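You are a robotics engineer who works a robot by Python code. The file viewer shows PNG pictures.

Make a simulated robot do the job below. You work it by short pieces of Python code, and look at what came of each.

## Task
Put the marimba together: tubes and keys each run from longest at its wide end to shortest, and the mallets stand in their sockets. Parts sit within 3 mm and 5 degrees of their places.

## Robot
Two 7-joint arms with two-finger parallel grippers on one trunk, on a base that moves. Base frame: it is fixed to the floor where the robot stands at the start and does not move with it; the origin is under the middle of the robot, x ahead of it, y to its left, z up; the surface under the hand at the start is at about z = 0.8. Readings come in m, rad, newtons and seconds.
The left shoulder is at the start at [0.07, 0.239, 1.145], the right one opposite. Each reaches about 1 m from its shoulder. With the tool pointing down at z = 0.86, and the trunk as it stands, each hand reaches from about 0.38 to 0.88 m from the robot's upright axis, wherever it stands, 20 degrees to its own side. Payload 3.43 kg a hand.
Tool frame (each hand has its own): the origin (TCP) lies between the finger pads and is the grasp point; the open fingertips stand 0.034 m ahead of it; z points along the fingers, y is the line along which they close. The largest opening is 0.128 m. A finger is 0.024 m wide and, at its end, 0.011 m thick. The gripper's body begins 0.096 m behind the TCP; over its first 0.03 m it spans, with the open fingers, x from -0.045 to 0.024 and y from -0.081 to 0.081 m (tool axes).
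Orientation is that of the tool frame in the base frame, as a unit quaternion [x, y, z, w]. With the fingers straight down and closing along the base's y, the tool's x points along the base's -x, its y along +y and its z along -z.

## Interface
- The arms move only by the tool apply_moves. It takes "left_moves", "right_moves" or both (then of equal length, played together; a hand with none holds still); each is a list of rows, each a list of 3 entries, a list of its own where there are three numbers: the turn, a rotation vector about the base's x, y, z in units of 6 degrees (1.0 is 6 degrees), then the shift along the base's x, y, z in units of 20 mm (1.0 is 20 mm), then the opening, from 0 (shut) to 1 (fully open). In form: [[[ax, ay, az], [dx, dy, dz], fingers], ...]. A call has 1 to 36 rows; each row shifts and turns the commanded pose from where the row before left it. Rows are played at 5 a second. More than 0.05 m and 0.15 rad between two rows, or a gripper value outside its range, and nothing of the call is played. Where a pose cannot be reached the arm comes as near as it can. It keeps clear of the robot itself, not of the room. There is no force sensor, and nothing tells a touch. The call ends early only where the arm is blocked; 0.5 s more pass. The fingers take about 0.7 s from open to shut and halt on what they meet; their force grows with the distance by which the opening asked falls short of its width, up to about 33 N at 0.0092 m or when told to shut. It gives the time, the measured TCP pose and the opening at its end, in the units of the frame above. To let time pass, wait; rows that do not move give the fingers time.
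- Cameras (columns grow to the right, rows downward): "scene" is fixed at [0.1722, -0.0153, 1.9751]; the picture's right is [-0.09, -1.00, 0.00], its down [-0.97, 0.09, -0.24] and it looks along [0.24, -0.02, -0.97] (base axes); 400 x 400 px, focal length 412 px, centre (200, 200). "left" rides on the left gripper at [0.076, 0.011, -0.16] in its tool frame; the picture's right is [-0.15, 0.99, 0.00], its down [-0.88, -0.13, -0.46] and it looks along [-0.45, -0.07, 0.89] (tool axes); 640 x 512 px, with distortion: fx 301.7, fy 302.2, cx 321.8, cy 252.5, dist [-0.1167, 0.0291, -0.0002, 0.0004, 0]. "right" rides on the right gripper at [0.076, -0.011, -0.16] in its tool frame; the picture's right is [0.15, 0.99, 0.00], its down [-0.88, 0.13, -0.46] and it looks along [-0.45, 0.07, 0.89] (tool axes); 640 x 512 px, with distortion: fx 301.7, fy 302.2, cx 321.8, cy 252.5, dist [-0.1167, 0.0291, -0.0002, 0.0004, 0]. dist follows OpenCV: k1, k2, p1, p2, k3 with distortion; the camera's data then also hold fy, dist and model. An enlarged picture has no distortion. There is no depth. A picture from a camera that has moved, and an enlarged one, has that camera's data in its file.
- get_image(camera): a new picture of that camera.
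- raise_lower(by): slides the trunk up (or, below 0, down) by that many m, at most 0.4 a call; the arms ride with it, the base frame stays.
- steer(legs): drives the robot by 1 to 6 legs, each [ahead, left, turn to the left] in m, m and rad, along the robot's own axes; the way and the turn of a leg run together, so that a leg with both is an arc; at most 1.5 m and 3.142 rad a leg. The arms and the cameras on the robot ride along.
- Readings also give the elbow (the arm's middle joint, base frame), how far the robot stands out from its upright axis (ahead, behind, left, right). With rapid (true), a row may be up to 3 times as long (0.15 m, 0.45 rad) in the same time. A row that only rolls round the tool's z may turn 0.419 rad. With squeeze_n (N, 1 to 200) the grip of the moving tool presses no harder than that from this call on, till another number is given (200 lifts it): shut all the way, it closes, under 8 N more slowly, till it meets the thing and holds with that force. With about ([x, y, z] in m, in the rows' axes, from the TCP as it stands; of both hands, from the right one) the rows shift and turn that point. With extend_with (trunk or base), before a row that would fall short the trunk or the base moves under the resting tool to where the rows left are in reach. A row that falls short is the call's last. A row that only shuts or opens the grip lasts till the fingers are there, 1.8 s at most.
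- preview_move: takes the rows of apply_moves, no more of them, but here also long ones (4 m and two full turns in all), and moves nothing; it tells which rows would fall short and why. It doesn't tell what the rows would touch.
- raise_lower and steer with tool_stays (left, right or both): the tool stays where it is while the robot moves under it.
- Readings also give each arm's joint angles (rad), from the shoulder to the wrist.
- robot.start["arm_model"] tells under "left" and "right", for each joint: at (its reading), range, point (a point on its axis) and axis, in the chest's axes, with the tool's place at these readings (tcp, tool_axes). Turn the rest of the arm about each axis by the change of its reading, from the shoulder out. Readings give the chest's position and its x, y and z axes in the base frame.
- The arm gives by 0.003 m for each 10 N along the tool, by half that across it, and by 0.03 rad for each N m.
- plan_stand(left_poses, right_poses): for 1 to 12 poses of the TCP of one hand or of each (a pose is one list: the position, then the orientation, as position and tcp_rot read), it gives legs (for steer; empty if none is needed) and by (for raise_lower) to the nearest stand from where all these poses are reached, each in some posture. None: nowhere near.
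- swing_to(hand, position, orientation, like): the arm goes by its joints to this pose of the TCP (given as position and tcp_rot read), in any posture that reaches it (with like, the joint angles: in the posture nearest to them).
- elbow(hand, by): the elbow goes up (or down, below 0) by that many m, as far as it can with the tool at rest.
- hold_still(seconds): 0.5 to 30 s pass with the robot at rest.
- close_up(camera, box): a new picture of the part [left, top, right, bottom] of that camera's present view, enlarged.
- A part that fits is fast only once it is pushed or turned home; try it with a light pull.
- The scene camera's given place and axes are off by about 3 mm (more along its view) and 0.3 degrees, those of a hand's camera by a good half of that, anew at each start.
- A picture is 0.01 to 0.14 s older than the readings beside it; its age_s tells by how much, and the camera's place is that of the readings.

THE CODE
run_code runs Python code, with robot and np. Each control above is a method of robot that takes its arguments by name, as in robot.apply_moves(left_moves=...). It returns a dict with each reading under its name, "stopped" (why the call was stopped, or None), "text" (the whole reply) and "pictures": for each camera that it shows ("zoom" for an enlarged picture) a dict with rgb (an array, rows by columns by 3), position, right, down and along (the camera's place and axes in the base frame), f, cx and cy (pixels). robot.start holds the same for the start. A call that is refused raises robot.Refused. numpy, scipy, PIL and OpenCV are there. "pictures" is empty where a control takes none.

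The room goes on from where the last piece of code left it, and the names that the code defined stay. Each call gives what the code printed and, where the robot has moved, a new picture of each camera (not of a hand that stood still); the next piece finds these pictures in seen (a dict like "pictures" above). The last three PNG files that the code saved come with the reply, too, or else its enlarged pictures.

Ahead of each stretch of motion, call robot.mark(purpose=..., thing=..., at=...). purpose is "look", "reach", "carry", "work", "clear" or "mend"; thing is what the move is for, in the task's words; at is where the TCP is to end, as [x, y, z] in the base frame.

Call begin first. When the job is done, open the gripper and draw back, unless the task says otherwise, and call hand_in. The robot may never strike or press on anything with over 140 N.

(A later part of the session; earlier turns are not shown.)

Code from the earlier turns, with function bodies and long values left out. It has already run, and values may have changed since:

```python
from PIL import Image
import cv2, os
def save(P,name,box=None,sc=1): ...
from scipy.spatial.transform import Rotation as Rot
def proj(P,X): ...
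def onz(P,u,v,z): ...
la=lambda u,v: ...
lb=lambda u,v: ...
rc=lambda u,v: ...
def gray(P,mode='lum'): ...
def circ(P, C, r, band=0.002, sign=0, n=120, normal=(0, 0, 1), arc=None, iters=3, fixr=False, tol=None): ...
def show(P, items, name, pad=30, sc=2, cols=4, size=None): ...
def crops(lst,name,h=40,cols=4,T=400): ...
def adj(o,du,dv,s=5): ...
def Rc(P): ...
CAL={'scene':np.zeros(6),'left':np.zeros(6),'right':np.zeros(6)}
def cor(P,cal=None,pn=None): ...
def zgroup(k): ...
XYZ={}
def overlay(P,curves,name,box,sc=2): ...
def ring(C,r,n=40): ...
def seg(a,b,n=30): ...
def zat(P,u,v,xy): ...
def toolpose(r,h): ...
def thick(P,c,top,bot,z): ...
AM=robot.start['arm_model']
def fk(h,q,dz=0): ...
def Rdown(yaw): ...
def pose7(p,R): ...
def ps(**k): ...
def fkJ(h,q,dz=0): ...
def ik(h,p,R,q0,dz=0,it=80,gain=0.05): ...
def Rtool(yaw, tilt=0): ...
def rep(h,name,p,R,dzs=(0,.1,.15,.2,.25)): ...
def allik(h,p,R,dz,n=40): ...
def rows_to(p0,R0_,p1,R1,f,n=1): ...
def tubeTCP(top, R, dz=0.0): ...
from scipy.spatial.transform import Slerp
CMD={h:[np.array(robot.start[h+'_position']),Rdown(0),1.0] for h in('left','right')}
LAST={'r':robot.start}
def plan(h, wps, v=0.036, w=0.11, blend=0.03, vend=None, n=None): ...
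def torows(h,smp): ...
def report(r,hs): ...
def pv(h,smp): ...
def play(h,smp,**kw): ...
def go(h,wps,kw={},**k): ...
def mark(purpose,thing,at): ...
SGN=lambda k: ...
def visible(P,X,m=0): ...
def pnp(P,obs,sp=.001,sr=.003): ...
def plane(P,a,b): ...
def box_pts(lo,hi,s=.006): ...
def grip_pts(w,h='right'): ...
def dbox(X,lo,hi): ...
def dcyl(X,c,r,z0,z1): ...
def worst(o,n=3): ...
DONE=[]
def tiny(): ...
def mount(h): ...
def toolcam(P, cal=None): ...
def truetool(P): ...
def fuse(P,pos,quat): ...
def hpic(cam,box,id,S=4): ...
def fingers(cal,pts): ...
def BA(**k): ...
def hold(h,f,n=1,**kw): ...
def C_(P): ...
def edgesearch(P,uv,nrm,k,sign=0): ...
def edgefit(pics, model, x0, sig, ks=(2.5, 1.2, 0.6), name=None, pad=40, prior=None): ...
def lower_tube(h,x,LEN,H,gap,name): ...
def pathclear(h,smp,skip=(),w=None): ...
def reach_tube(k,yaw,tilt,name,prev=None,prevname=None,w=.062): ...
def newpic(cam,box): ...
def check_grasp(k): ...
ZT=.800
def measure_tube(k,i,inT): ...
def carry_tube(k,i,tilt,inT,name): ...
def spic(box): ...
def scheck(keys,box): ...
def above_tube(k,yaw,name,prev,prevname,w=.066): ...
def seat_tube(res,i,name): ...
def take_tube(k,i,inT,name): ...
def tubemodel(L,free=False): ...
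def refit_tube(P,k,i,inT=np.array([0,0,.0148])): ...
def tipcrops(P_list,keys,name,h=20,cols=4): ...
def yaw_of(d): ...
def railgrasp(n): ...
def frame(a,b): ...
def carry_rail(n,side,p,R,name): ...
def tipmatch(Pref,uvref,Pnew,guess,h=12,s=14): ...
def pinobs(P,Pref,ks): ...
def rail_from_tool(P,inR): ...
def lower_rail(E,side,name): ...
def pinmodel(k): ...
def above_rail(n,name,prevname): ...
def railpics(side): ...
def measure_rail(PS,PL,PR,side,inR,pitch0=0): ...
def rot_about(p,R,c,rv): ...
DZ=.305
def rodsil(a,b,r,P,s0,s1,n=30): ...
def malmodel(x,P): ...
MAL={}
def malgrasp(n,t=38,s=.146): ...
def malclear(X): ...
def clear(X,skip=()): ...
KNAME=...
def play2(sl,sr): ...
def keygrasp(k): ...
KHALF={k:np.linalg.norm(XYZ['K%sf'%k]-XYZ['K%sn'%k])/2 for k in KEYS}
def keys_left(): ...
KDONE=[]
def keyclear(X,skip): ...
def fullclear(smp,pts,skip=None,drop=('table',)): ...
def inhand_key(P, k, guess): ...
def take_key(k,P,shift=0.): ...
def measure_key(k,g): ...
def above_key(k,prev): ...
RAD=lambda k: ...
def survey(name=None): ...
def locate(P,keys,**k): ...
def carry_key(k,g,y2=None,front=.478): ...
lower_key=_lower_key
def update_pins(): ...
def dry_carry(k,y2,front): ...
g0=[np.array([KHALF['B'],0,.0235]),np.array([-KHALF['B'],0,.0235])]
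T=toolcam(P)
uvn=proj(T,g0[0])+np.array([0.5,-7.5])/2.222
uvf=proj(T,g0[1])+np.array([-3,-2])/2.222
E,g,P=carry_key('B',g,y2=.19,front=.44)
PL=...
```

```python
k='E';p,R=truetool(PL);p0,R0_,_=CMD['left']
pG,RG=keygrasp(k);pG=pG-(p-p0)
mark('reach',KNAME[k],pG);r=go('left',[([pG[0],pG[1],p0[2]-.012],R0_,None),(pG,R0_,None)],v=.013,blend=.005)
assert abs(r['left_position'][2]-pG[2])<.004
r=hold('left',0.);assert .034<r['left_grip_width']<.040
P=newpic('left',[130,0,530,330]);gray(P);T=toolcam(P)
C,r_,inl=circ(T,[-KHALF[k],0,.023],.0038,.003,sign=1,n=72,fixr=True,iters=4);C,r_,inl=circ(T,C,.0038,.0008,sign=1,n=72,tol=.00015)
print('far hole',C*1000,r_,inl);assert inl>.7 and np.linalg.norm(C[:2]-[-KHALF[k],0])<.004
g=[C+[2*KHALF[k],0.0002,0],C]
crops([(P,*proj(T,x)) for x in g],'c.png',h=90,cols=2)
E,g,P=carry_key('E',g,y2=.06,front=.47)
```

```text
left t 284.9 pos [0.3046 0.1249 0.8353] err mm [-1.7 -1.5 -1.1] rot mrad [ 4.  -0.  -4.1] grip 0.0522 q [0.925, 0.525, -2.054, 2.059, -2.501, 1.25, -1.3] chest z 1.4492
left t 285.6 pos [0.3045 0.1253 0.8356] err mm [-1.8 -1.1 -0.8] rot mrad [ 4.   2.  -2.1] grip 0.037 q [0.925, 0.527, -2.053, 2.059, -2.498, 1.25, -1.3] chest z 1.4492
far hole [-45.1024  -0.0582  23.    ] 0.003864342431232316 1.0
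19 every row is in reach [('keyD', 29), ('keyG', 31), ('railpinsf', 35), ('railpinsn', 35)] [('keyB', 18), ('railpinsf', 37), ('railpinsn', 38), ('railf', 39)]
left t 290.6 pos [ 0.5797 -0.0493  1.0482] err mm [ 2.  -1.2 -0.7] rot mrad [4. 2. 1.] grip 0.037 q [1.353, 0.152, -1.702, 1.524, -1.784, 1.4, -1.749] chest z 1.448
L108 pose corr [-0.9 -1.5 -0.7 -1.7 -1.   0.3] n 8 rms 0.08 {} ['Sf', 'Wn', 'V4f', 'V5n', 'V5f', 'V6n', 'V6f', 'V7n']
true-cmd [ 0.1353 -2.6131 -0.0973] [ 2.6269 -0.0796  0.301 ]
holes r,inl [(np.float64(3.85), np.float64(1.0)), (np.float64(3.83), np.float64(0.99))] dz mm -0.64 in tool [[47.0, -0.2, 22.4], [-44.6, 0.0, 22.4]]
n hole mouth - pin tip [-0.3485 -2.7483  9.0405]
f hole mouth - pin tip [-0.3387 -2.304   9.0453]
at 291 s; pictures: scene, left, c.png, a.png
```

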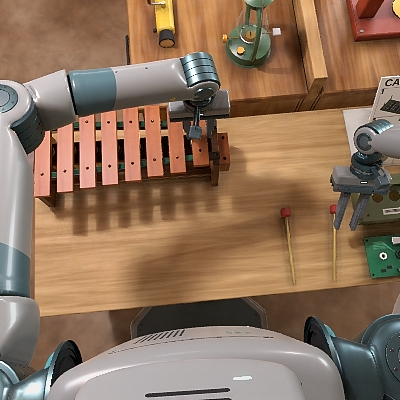

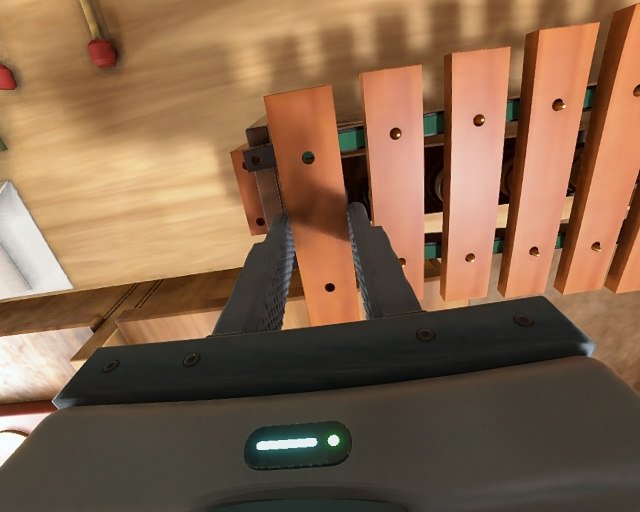

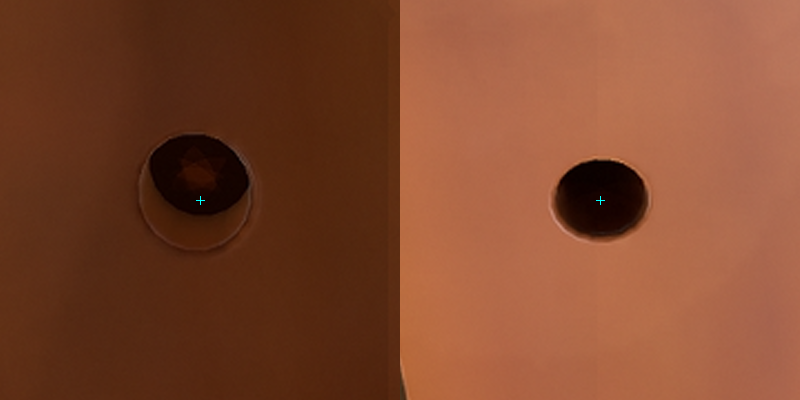

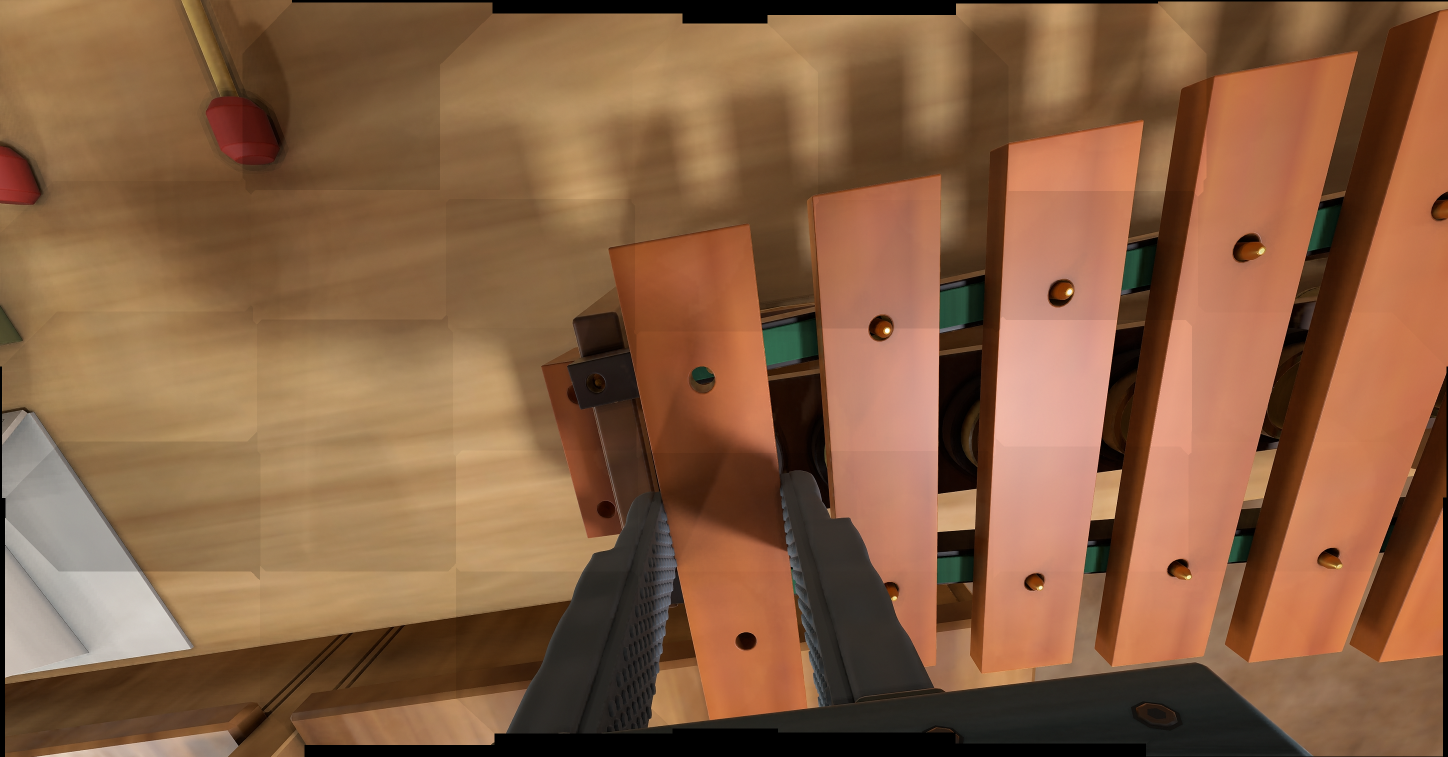

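```python
ok=lower_key('E',E,g);print(ok)
```

```text
corr [ 0.3436  2.5261 -9.0429] -4.852446296177803
left t 292.6 pos [ 0.5776 -0.0478  1.0202] err mm [-0.4 -2.3  0.2] rot mrad [2.  2.  2.4] grip 0.037 q [1.316, 0.15, -1.724, 1.499, -1.817, 1.367, -1.761] chest z 1.4481
L109 pose corr [ 0.4 -0.5 -0.8 -2.9  1.6 -0.3] n 8 rms 0.08 {} ['Sf', 'Wn', 'V4f', 'V5n', 'V5f', 'V6n', 'V6f', 'V7n']
seated mouth - tip [[-1.2, 0.9, -18.5], [-1.2, 1.3, -18.4]]
True
at 293 s; pictures: scene, left, b.png, c.png
```

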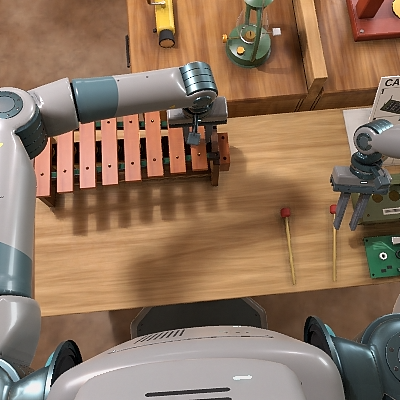

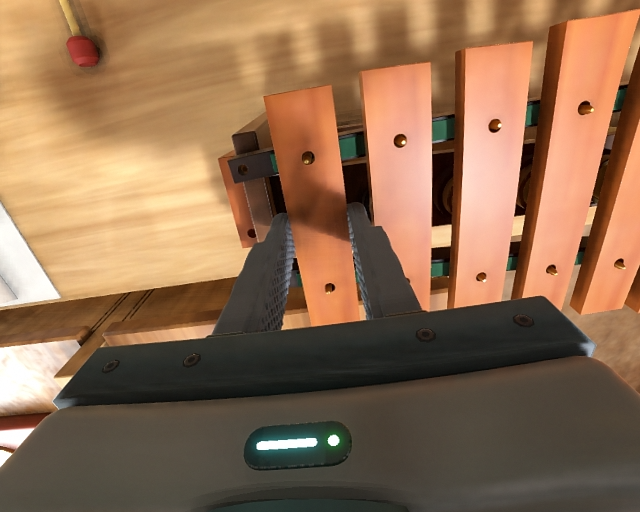

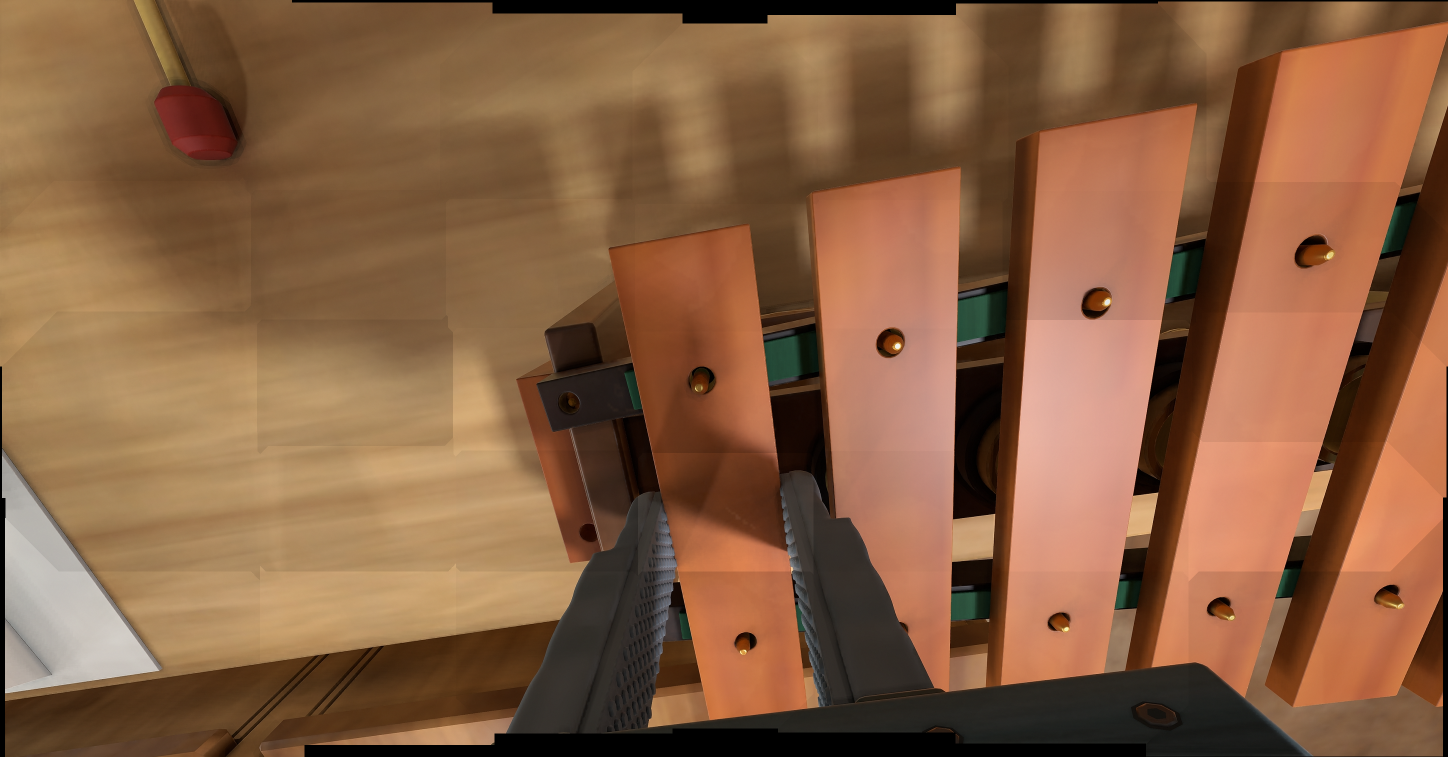

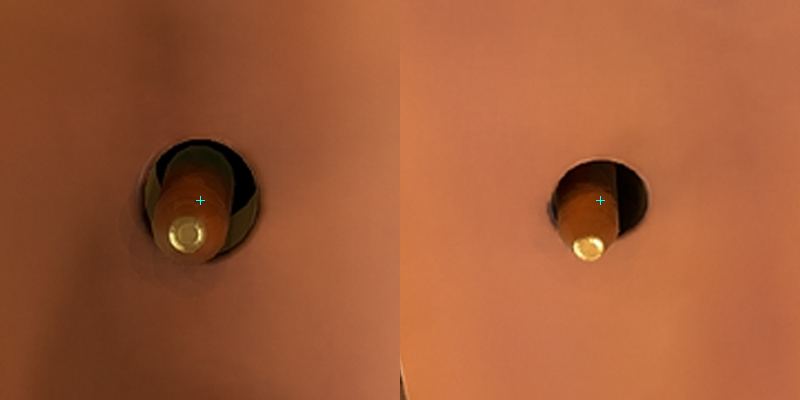

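```python
p0,R0_,_=CMD['left'];zc=p0[2]+.058
pe=np.array([.355,.31,.99])
KDONE.append('E')
old=list(CMD['left']);CMD['left']=[p0,R0_,.0445/.128]
smp=plan('left',[([p0[0],p0[1],zc],R0_,.0445),([.41,.15,zc],R0_,.07),(pe,R0_,.09)],blend=.03,v=.038,vend=3)
CMD['left']=old
t=pv('left',smp);c=fullclear(smp[2:],lambda f:grip_pts(f*.128));print(len(smp),t,c)
assert 'fall short' not in t and c[0][1]>6
mark('clear',KNAME['E'],pe);hold('left',.0445);play('left',smp)
survey('a.png')
PR=newpic('right',[0,0,640,340]);save(PR,'b.png',sc=.5)
```

```text
16 every row is in reach [('railpinsn', 40), ('keyB', 45), ('keyE', 45), ('keyD', 46)]
left t 293.2 pos [ 0.5768 -0.0461  1.0184] err mm [-1.2 -0.6 -1.6] rot mrad [4.  4.  2.4] grip 0.0449 q [1.314, 0.152, -1.726, 1.501, -1.817, 1.365, -1.761] chest z 1.448
left t 297.8 pos [0.3539 0.3087 0.9893] err mm [-1.1 -1.3 -0.7] rot mrad [4.  6.  0.4] grip 0.0901 q [1.203, 1.11, -1.936, 2.353, -2.206, 1.23, -1.768] chest z 1.446
{'V1n': ([-0.2, 0.4], 0.82), 'V1f': ([-0.5, 0.6], 0.82), 'V2n': ([0.8, -0.0], 0.81), 'V2f': ([0.4, -0.1], 0.86), 'V3n': ([1.0, 0.3], 0.93), 'V3f': ([0.7, 0.1], 0.85), 'V4n': ([-1.0, 0.6], 0.78), 'V4f': ([-1.1, 0.8], 0.81), 'V5n': ([-0.9, -0.1], 0.78), 'V5f': ([-1.1, -0.3], 0.79), 'V6n': ([0.7, 0.5], 0.99), 'V6f': ([0.7, 0.6], 0.99), 'V7n': ([-0.5, 1.4], 0.81), 'V7f': ([-0.5, 1.2], 0.81), 'V8n': ([-1.2, 0.9], 0.79), 'V8f': ([-1.1, 1.2], 0.78), 'Wn': ([-0.4, -0.2], 1.0), 'Wf': ([-0.4, 0.3], 1.0)}
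at 298 s; pictures: scene, left, a.png, b.png
```

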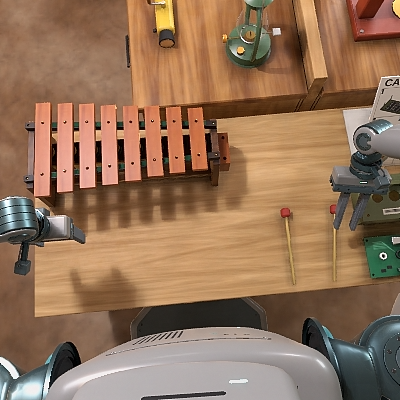

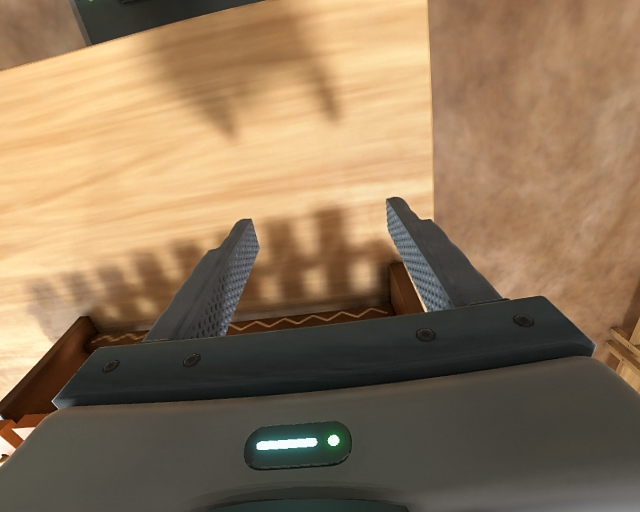

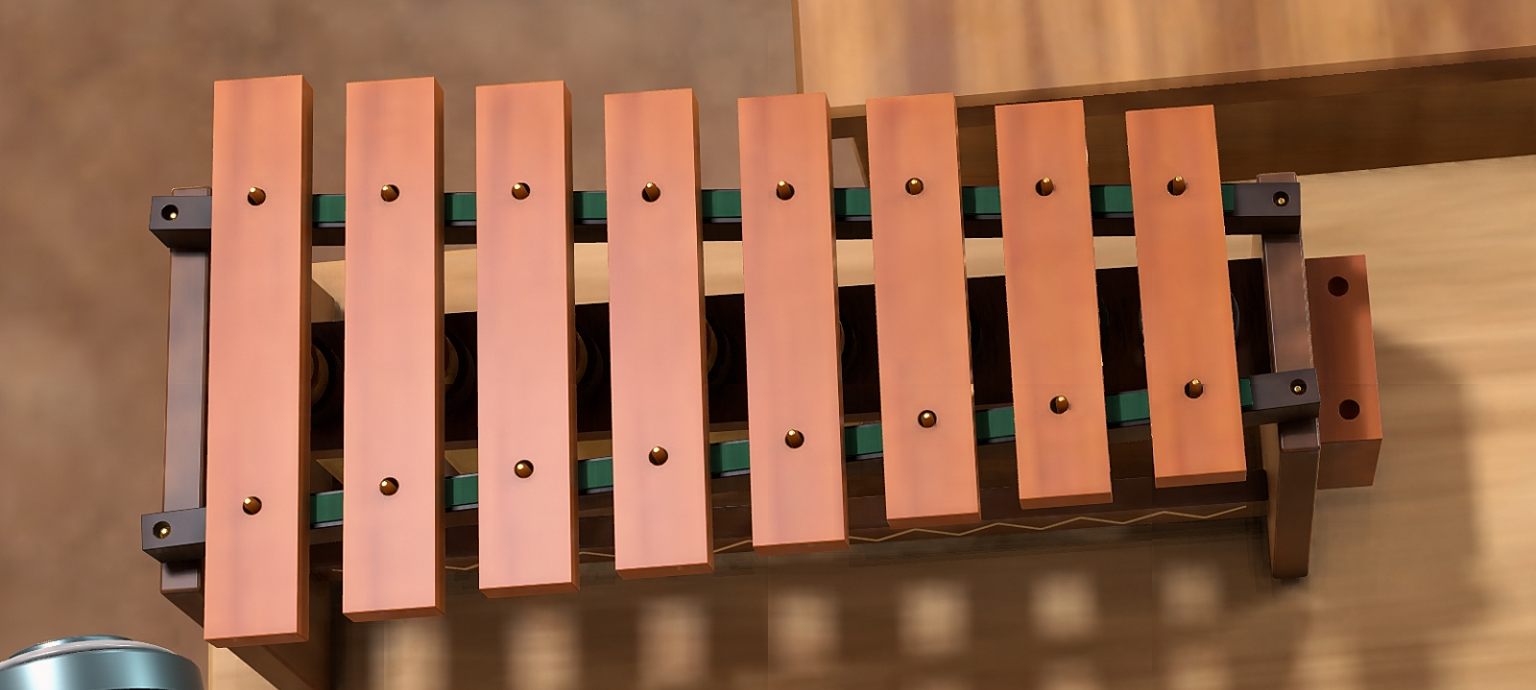

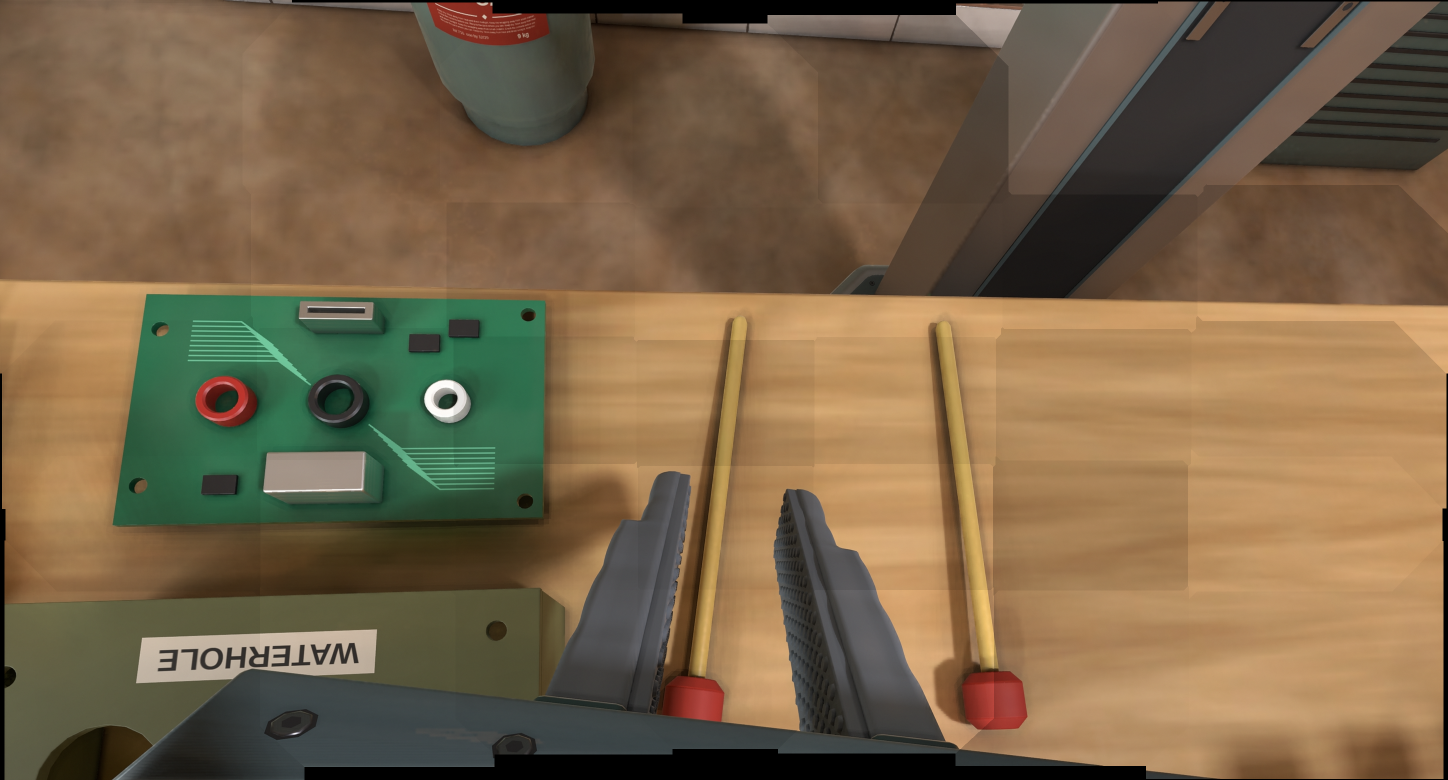

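```python
print(MAL,XYZ['Sn'],XYZ['Sf'],ZT,DONE)
save(PR,'b.png',sc=.2)
```

```text
{1: [array([ 0.196 , -0.2808,  0.804 ]), array([ 0.9988, -0.0111,  0.0475]), np.float64(0.003978176364474857)], 2: [array([ 0.1948, -0.3925,  0.804 ]), array([ 0.9857, -0.1616,  0.0477]), np.float64(0.003961381281182098)]} [ 0.5458 -0.1185  0.9098] [ 0.6058 -0.1198  0.9098] 0.8 ['Ta', 'Te', 'Td', 'Tb', 'Tg', 'Tc', 'Tf', 'Th']
at 298 s; pictures: b.png
```

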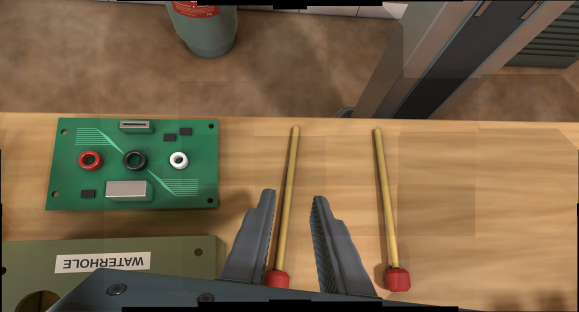

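```python
PS=spic([270,195,350,295]);QS=C_(PS);QR=C_(PR)
def malcurves(a,ax,P):
    c=[x[0] for x in rodsil(a,a+ax,.004,P,.002,.188,40)]
    e1=np.cross(ax,[0,0,1] if abs(ax[2])<.9 else [1,0,0]);e1/=np.linalg.norm(e1);e2=np.cross(ax,e1);th=np.linspace(0,2*np.pi,24)[:,None]
    U=np.cos(th)*e1+np.sin(th)*e2
    c+=[a+U*.003,a+ax*.196+U*.014,a+ax*.212+U*.014]
    return c
overlay(QS,sum([malcurves(MAL[n][0],MAL[n][1],QS) for n in(1,2)],[]),'a.png',[0,0,*PS['rgb'].shape[1::-1]],sc=2)
overlay(QR,sum([malcurves(MAL[n][0],MAL[n][1],QR) for n in(1,2)],[]),'b.png',[1250,580,2150,1500],sc=1.3)
print(CAL)
```

```text
{'scene': array([ 0.0033, -0.003 ,  0.004 , -0.0013, -0.0031,  0.0011]), 'left': array([ 0.0008, -0.0006,  0.0008,  0.0008,  0.0001,  0.0031]), 'right': array([-0.0015, -0.0006,  0.0032,  0.0009,  0.0016,  0.0006])}
at 298 s; pictures: a.png, b.png
```

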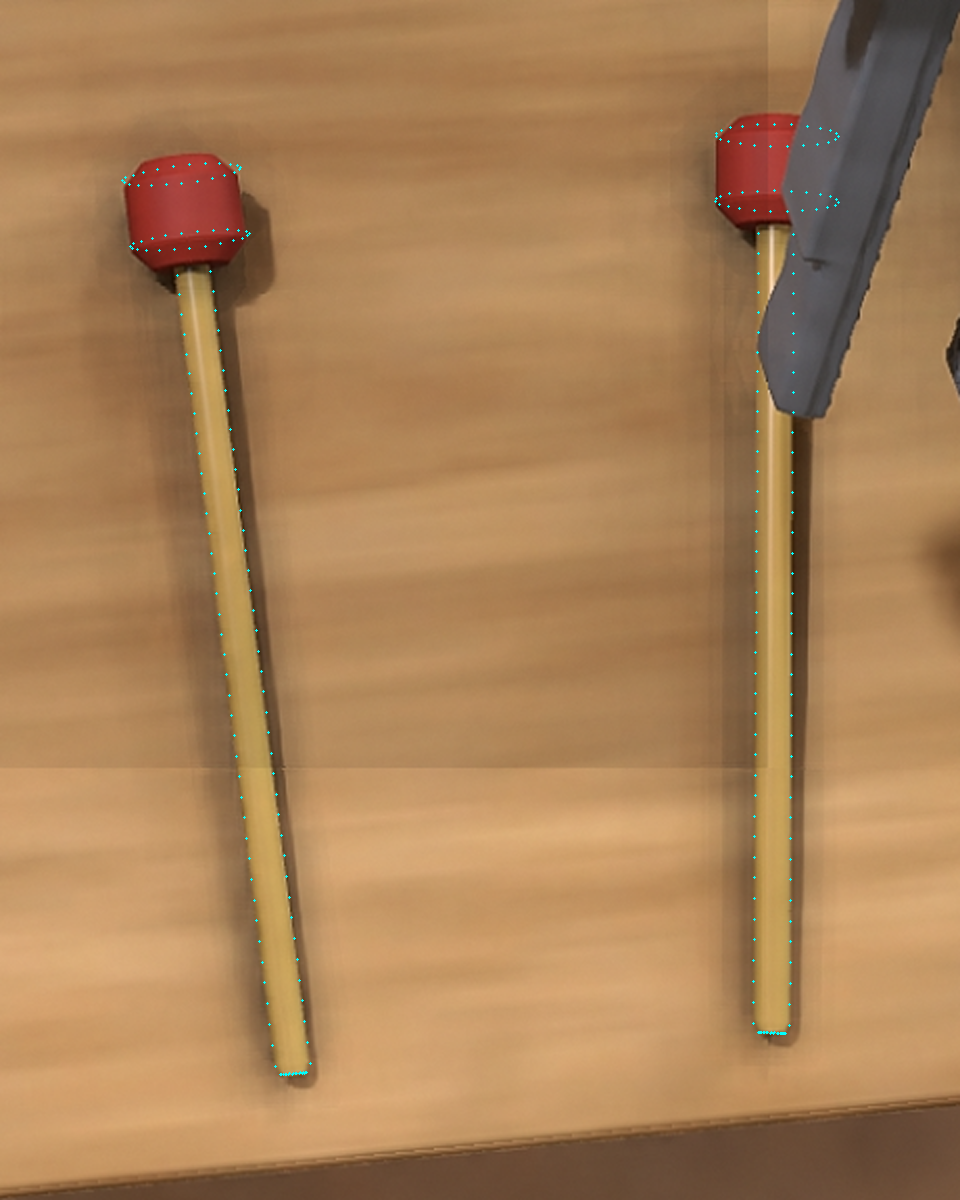

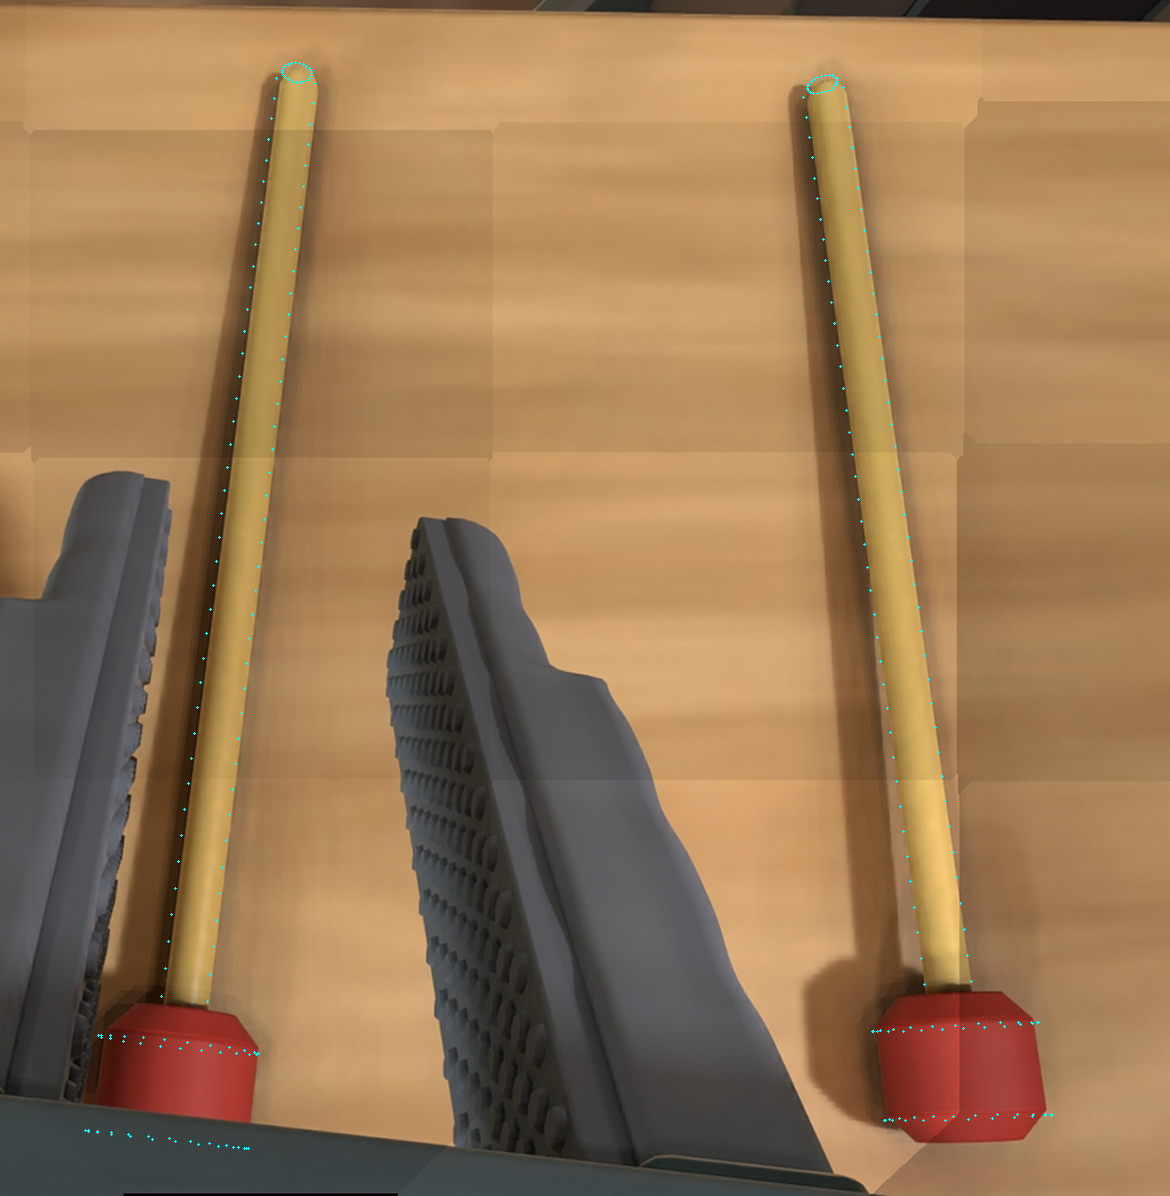

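```python
P=newpic('left',[150,170,520,350]);T=toolcam(P)
w=LAST['r']['left_grip_width']
tiles=[]
for T_,yy in((T,-w/2),(toolcam(PR),.015)):
    xs=np.linspace(-.025,.025,500);zs=np.linspace(.045,-.045,900)
    X,Z=np.meshgrid(xs,zs);uv=proj(T_,np.stack([X,np.full_like(X,yy),Z],-1))-.5
    im=cv2.remap(T_['rgb'],uv[...,0].astype('f'),uv[...,1].astype('f'),cv2.INTER_CUBIC)
    im=np.clip(im*1.6,0,255).astype(np.uint8)
    for x in(-.012,0,.012):cv2.line(im,(int((x+.025)*1e4),0),(int((x+.025)*1e4),900),(0,255,255),1)
    for z in(.034,0):cv2.line(im,(0,int((.045-z)*1e4)),(500,int((.045-z)*1e4)),(0,255,255),1)
    tiles.append(im)
Image.fromarray(np.hstack(tiles)).save('a.png')
PS2=spic([325,180,375,240]);save(PS2,'b.png',sc=2.5)
```

```text
at 298 s; pictures: a.png, b.png
```

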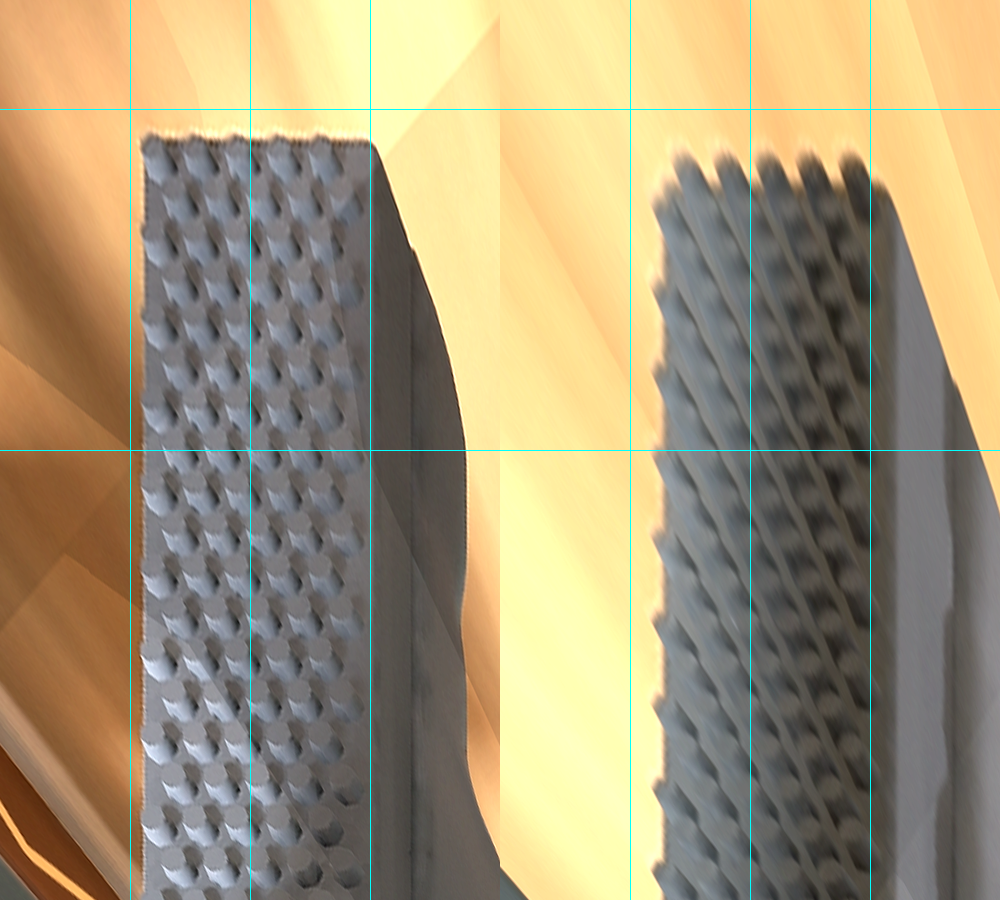

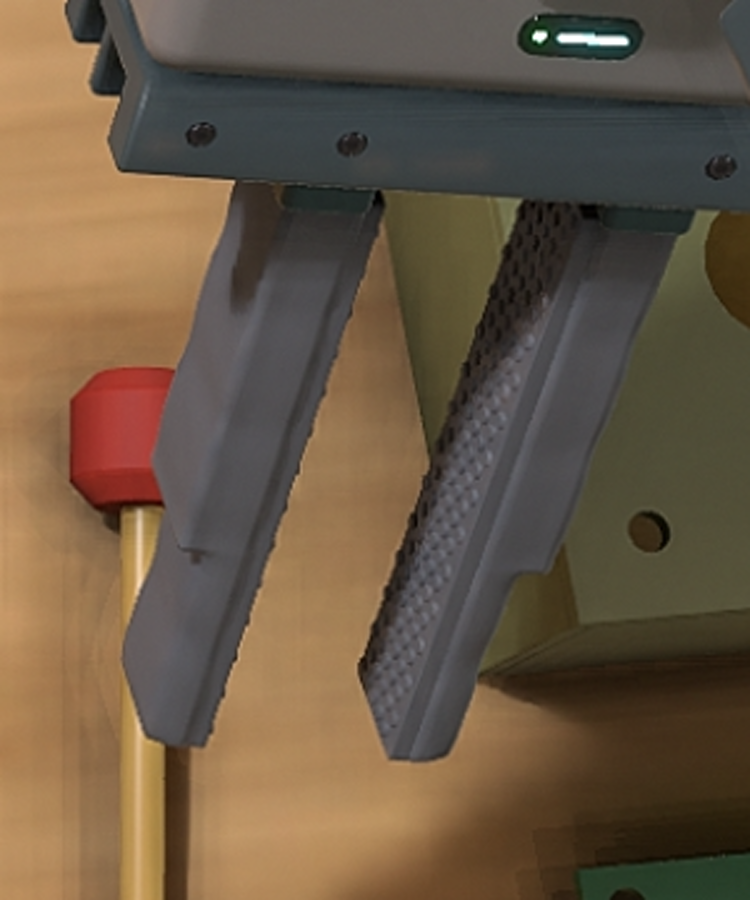

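```python
print(LAST['r']['right_joint angles'],AM['right']['range'])
def mal_pts(a,ax):
    e1=np.cross(ax,[0,1,0]);e1/=np.linalg.norm(e1);e2=np.cross(ax,e1);th=np.linspace(0,2*np.pi,12,endpoint=False)[:,None];U=np.cos(th)*e1+np.sin(th)*e2
    return np.vstack([a+ax*s+U*.004 for s in np.linspace(0,.19,39)]+[a+ax*s+U*.014 for s in(.194,.204,.214)])
def upright(ga,gax,az):
    # tool orientation that makes the rod (tool frame axis gax) vertical, head up
    R=Rtool(az,-49.3);v=R@gax;w=np.cross(v,[0,0,1]);s=np.linalg.norm(w)
    return Rot.from_rotvec(w/(s+1e-12)*np.arcsin(s)).as_matrix()@R
def malpath(p0,R0_,ga,gax,S,az,hov=.005):
    Ru=upright(ga,gax,az);pH=S+[0,0,hov]-Ru@ga
    Rm=Slerp([0,1],Rot.from_matrix(np.array([R0_,Ru])))
    pa=pH+[-.012,-.035,.032]
    p1=p0+[0,0,.045]
    pm=p1+.42*(pa-p1)+[0,0,.03]
    wps=[(p1,R0_,None),(pm,Rm(.45).as_matrix(),None),(pa,Ru,None),(pH+[0,0,.022],Ru,None),(pH,Ru,None)]
    old=list(CMD['right']);CMD['right']=[p0,R0_,0.]
    try: smp=plan('right',wps,blend=.028,v=.032,w=.11,vend=4)
    finally: CMD['right']=old
    return smp
for n,Sk in((2,'Sf'),(1,'Sn')):
  for sg in(.155,):
    pG,RG=malgrasp(n,s=sg);a,ax,_=MAL[n];ga=RG.T@(a-pG);gax=RG.T@ax
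    print('grasp',n,fullclear([(pG,RG,.03/.128)],lambda f:grip_pts(f*.128)))
    for az in(25,35,45,80,90):
        smp=malpath(pG,RG,ga,gax,XYZ[Sk],az)
        q=np.array(LAST['r']['right_joint angles']);Q=[];m=9
        for p,R,f in [(pG,RG,0)]+smp:
            q,err,mg,pts=ik('right',p,R,q,DZ,it=20,gain=.01);Q.append(q);m=min(m,mg)
        Q=np.array(Q)
        pS=smp[-1][0]-[0,0,.066]
        sv=list(DONE);DONE.extend(['M1','M2'])
        print(n,az,len(smp),'err',round(err,4),'margin',round(m,2),'maxdq',np.abs(np.diff(Q,axis=0)).max().round(2),Q[-1].round(2),'rod',fullclear(smp[1:-4],mal_pts(ga,gax),drop=())[:2],'seat',fullclear([(pS,smp[-1][1],.02/.128)],lambda f:grip_pts(f*.128))[:3])
        DONE[:]=sv
save(PR,'b.png',sc=.1)
```

```text
[1.258, 1.002, -2.114, 1.635, 1.833, -1.262, 0.663] [[-1.15192, 2.96706], [-0.40143, 2.56563], [-2.56563, 2.56563], [0.03491, 2.51327], [-2.86234, 2.86234], [-2.00713, 2.00713], [-3.00197, 3.00197]]
grasp 2 [('head2', 14), ('box', 19), ('card', 82), ('head1', 92)]
2 25 21 err 0.0 margin 0.22 maxdq 0.13 [ 1.12  0.82 -1.7   2.2   0.21 -1.04  1.33] rod [('table', 29), ('block', 37)] seat [('railf', 15), ('narrow', 20), ('pins', 24)]
2 35 22 err 0.0 margin 0.26 maxdq 0.12 [ 1.1   0.88 -1.65  2.16  0.32 -0.83  1.09] rod [('table', 28), ('block', 37)] seat [('railf', 17), ('narrow', 21), ('pins', 26)]
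2 45 23 err 0.0 margin 0.33 maxdq 0.1 [ 1.1   0.92 -1.62  2.09  0.53 -0.63  0.79] rod [('table', 28), ('block', 37)] seat [('railf', 18), ('narrow', 22), ('pins', 27)]
2 80 26 err 0.0 margin 0.48 maxdq 0.15 [ 1.11  0.88 -1.49  1.73  1.9  -0.67 -0.91] rod [('table', 28), ('block', 37)] seat [('railf', 21), ('pins', 28), ('narrow', 30)]
2 90 26 err 0.0 margin 0.48 maxdq 0.14 [ 1.1   0.83 -1.43  1.6   2.03 -0.86 -1.16] rod [('table', 29), ('block', 38)] seat [('railf', 19), ('pins', 26), ('narrow', 33)]
grasp 1 [('head1', 14), ('block', 75), ('head2', 90), ('narrow', 98)]
1 25 21 err 0.0 margin 0.07 maxdq 0.13 [ 1.1   0.83 -1.78  2.36  0.09 -1.17  1.42] rod [('table', 28), ('block', 36)] seat [('railn', 2), ('pins', 9), ('narrow', 20)]
1 35 22 err 0.0 margin 0.11 maxdq 0.12 [ 1.08  0.92 -1.72  2.32  0.18 -0.93  1.21] rod [('table', 27), ('block', 36)] seat [('railn', 4), ('pins', 12), ('narrow', 20)]
1 45 22 err 0.0 margin 0.18 maxdq 0.11 [ 1.08  0.97 -1.68  2.26  0.34 -0.71  0.95] rod [('table', 28), ('block', 36)] seat [('railn', 7), ('pins', 15), ('narrow', 21)]
1 80 25 err 0.0 margin 0.41 maxdq 0.18 [ 1.15  0.97 -1.61  1.93  1.78 -0.55 -0.77] rod [('table', 28), ('block', 36)] seat [('railn', 17), ('pins', 24), ('narrow', 29)]
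1 90 26 err 0.0 margin 0.47 maxdq 0.16 [ 1.1   0.93 -1.51  1.81  1.97 -0.74 -1.06] rod [('table', 28), ('block', 36)] seat [('railn', 20), ('pins', 27), ('narrow', 32)]
at 298 s; pictures: b.png
```

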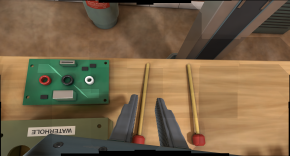

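```python
n=2;pG,RG=malgrasp(n,s=.155)
p,R=truetool(PR);p0,R0_,f0=CMD['right'];print('true-cmd',(p-p0)*1000,Rot.from_matrix(R@R0_.T).as_rotvec()*1000,p0,pG)
pG=pG+[0,0,.0005]
smp=plan('right',[([pG[0],pG[1],pG[2]+.04],RG,.028),(pG,RG,.028)],v=.02,blend=.02,vend=4)
t=pv('right',smp);print(len(smp),t,fullclear(smp,lambda f:grip_pts(f*.128),drop=()))
assert 'fall short' not in t
mark('reach','first mallet',pG);r=play('right',smp)
assert abs(r['right_position'][2]-pG[2])<.003
PR1=newpic('right',[170,60,470,345]);QR=C_(PR1)
overlay(QR,malcurves(MAL[n][0],MAL[n][1],QR),'b.png',[0,0,*PR1['rgb'].shape[1::-1]],sc=.9)
p,R=truetool(PR1);print('rod in tool y at s=.155:',(R.T@(MAL[n][0]+MAL[n][1]*.155-p))*1000)
```

```text
true-cmd [-0.6655  2.9484  0.4149] [ 2.388   2.8228 -1.0608] [ 0.35   -0.418   0.9217] [ 0.3589 -0.4194  0.8367]
8 every row is in reach [('table', 1), ('head2', 14), ('box', 20), ('card', 83)]
right t 300.6 pos [ 0.3585 -0.4169  0.8387] err mm [-0.4  2.5  1.5] rot mrad [ 3.3  5.4 -1.6] grip 0.0285 q [1.1, 0.864, -2.108, 1.374, 1.878, -1.173, 0.527] chest z 1.4473
rod in tool y at s=.155: [-9.1708 -2.2239 27.6091]
at 301 s; pictures: scene, right, b.png
```

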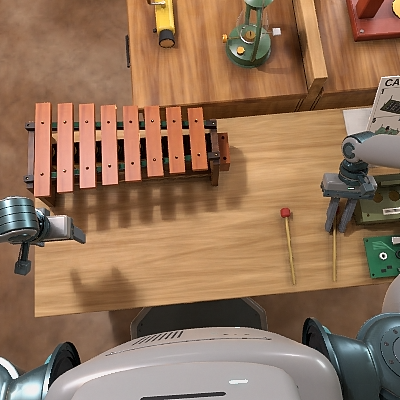

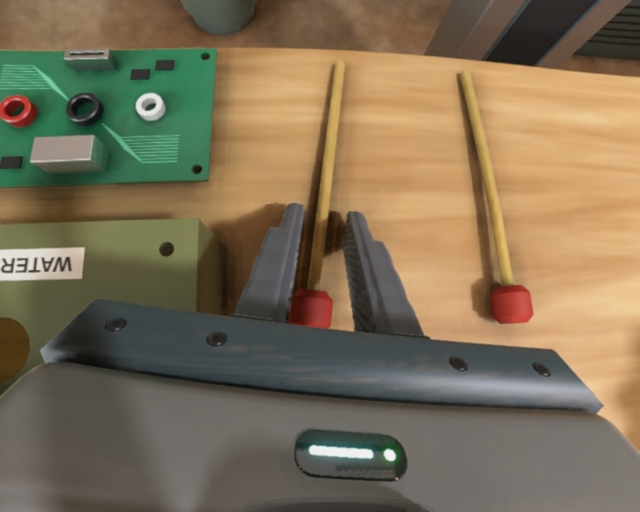

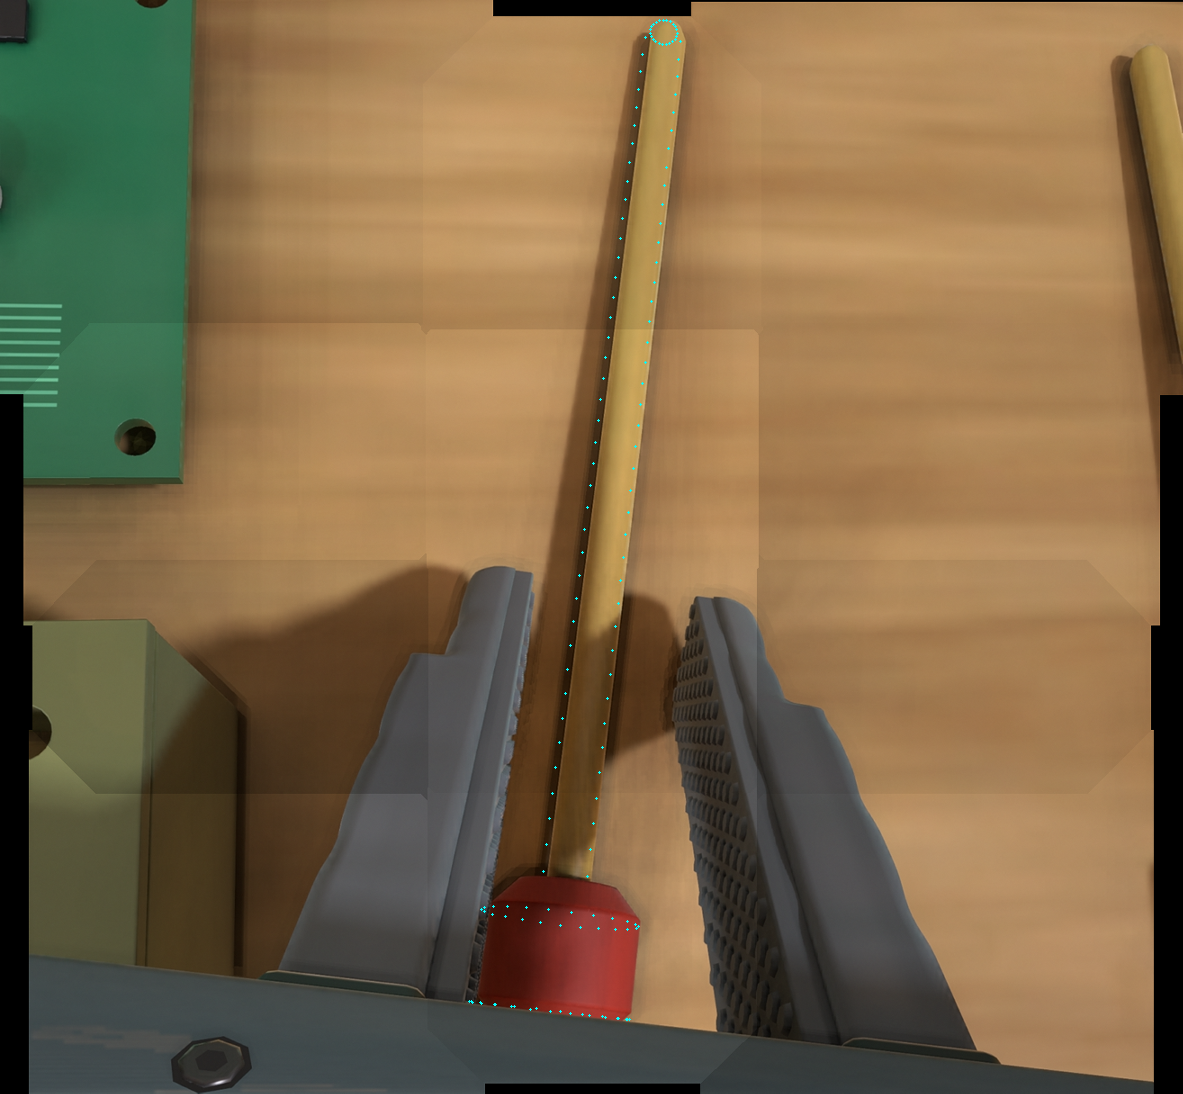

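```python
p0,R0_,f0=CMD['right'];pc=p0+[0,-.001,-.0015]
r=play('right',[(pc,R0_,.02/.128),(pc,R0_,0.),(pc,R0_,0.),(pc,R0_,0.)])
PR2=newpic('right',[230,40,420,335]);gray(PR2);T=toolcam(PR2)
p,R=truetool(PR2);ga=R.T@(MAL[n][0]-p);gax=R.T@MAL[n][1];print(ga*1000,gax)
ga[1]=0;gax[1]=0;gax/=np.linalg.norm(gax)
overlay(T,malcurves(ga,gax,T),'b.png',[0,0,*PR2['rgb'].shape[1::-1]],sc=1.)
```

```text
right t 301.8 pos [ 0.3573 -0.4185  0.8381] err mm [-1.6  1.9  2.4] rot mrad [2.  4.9 1.1] grip 0.0065 q [1.098, 0.864, -2.108, 1.368, 1.88, -1.175, 0.524] chest z 1.4473
[107.6894  -0.7574 128.7062] [-0.7544 -0.0013 -0.6564]
at 302 s; pictures: scene, right, b.png
```

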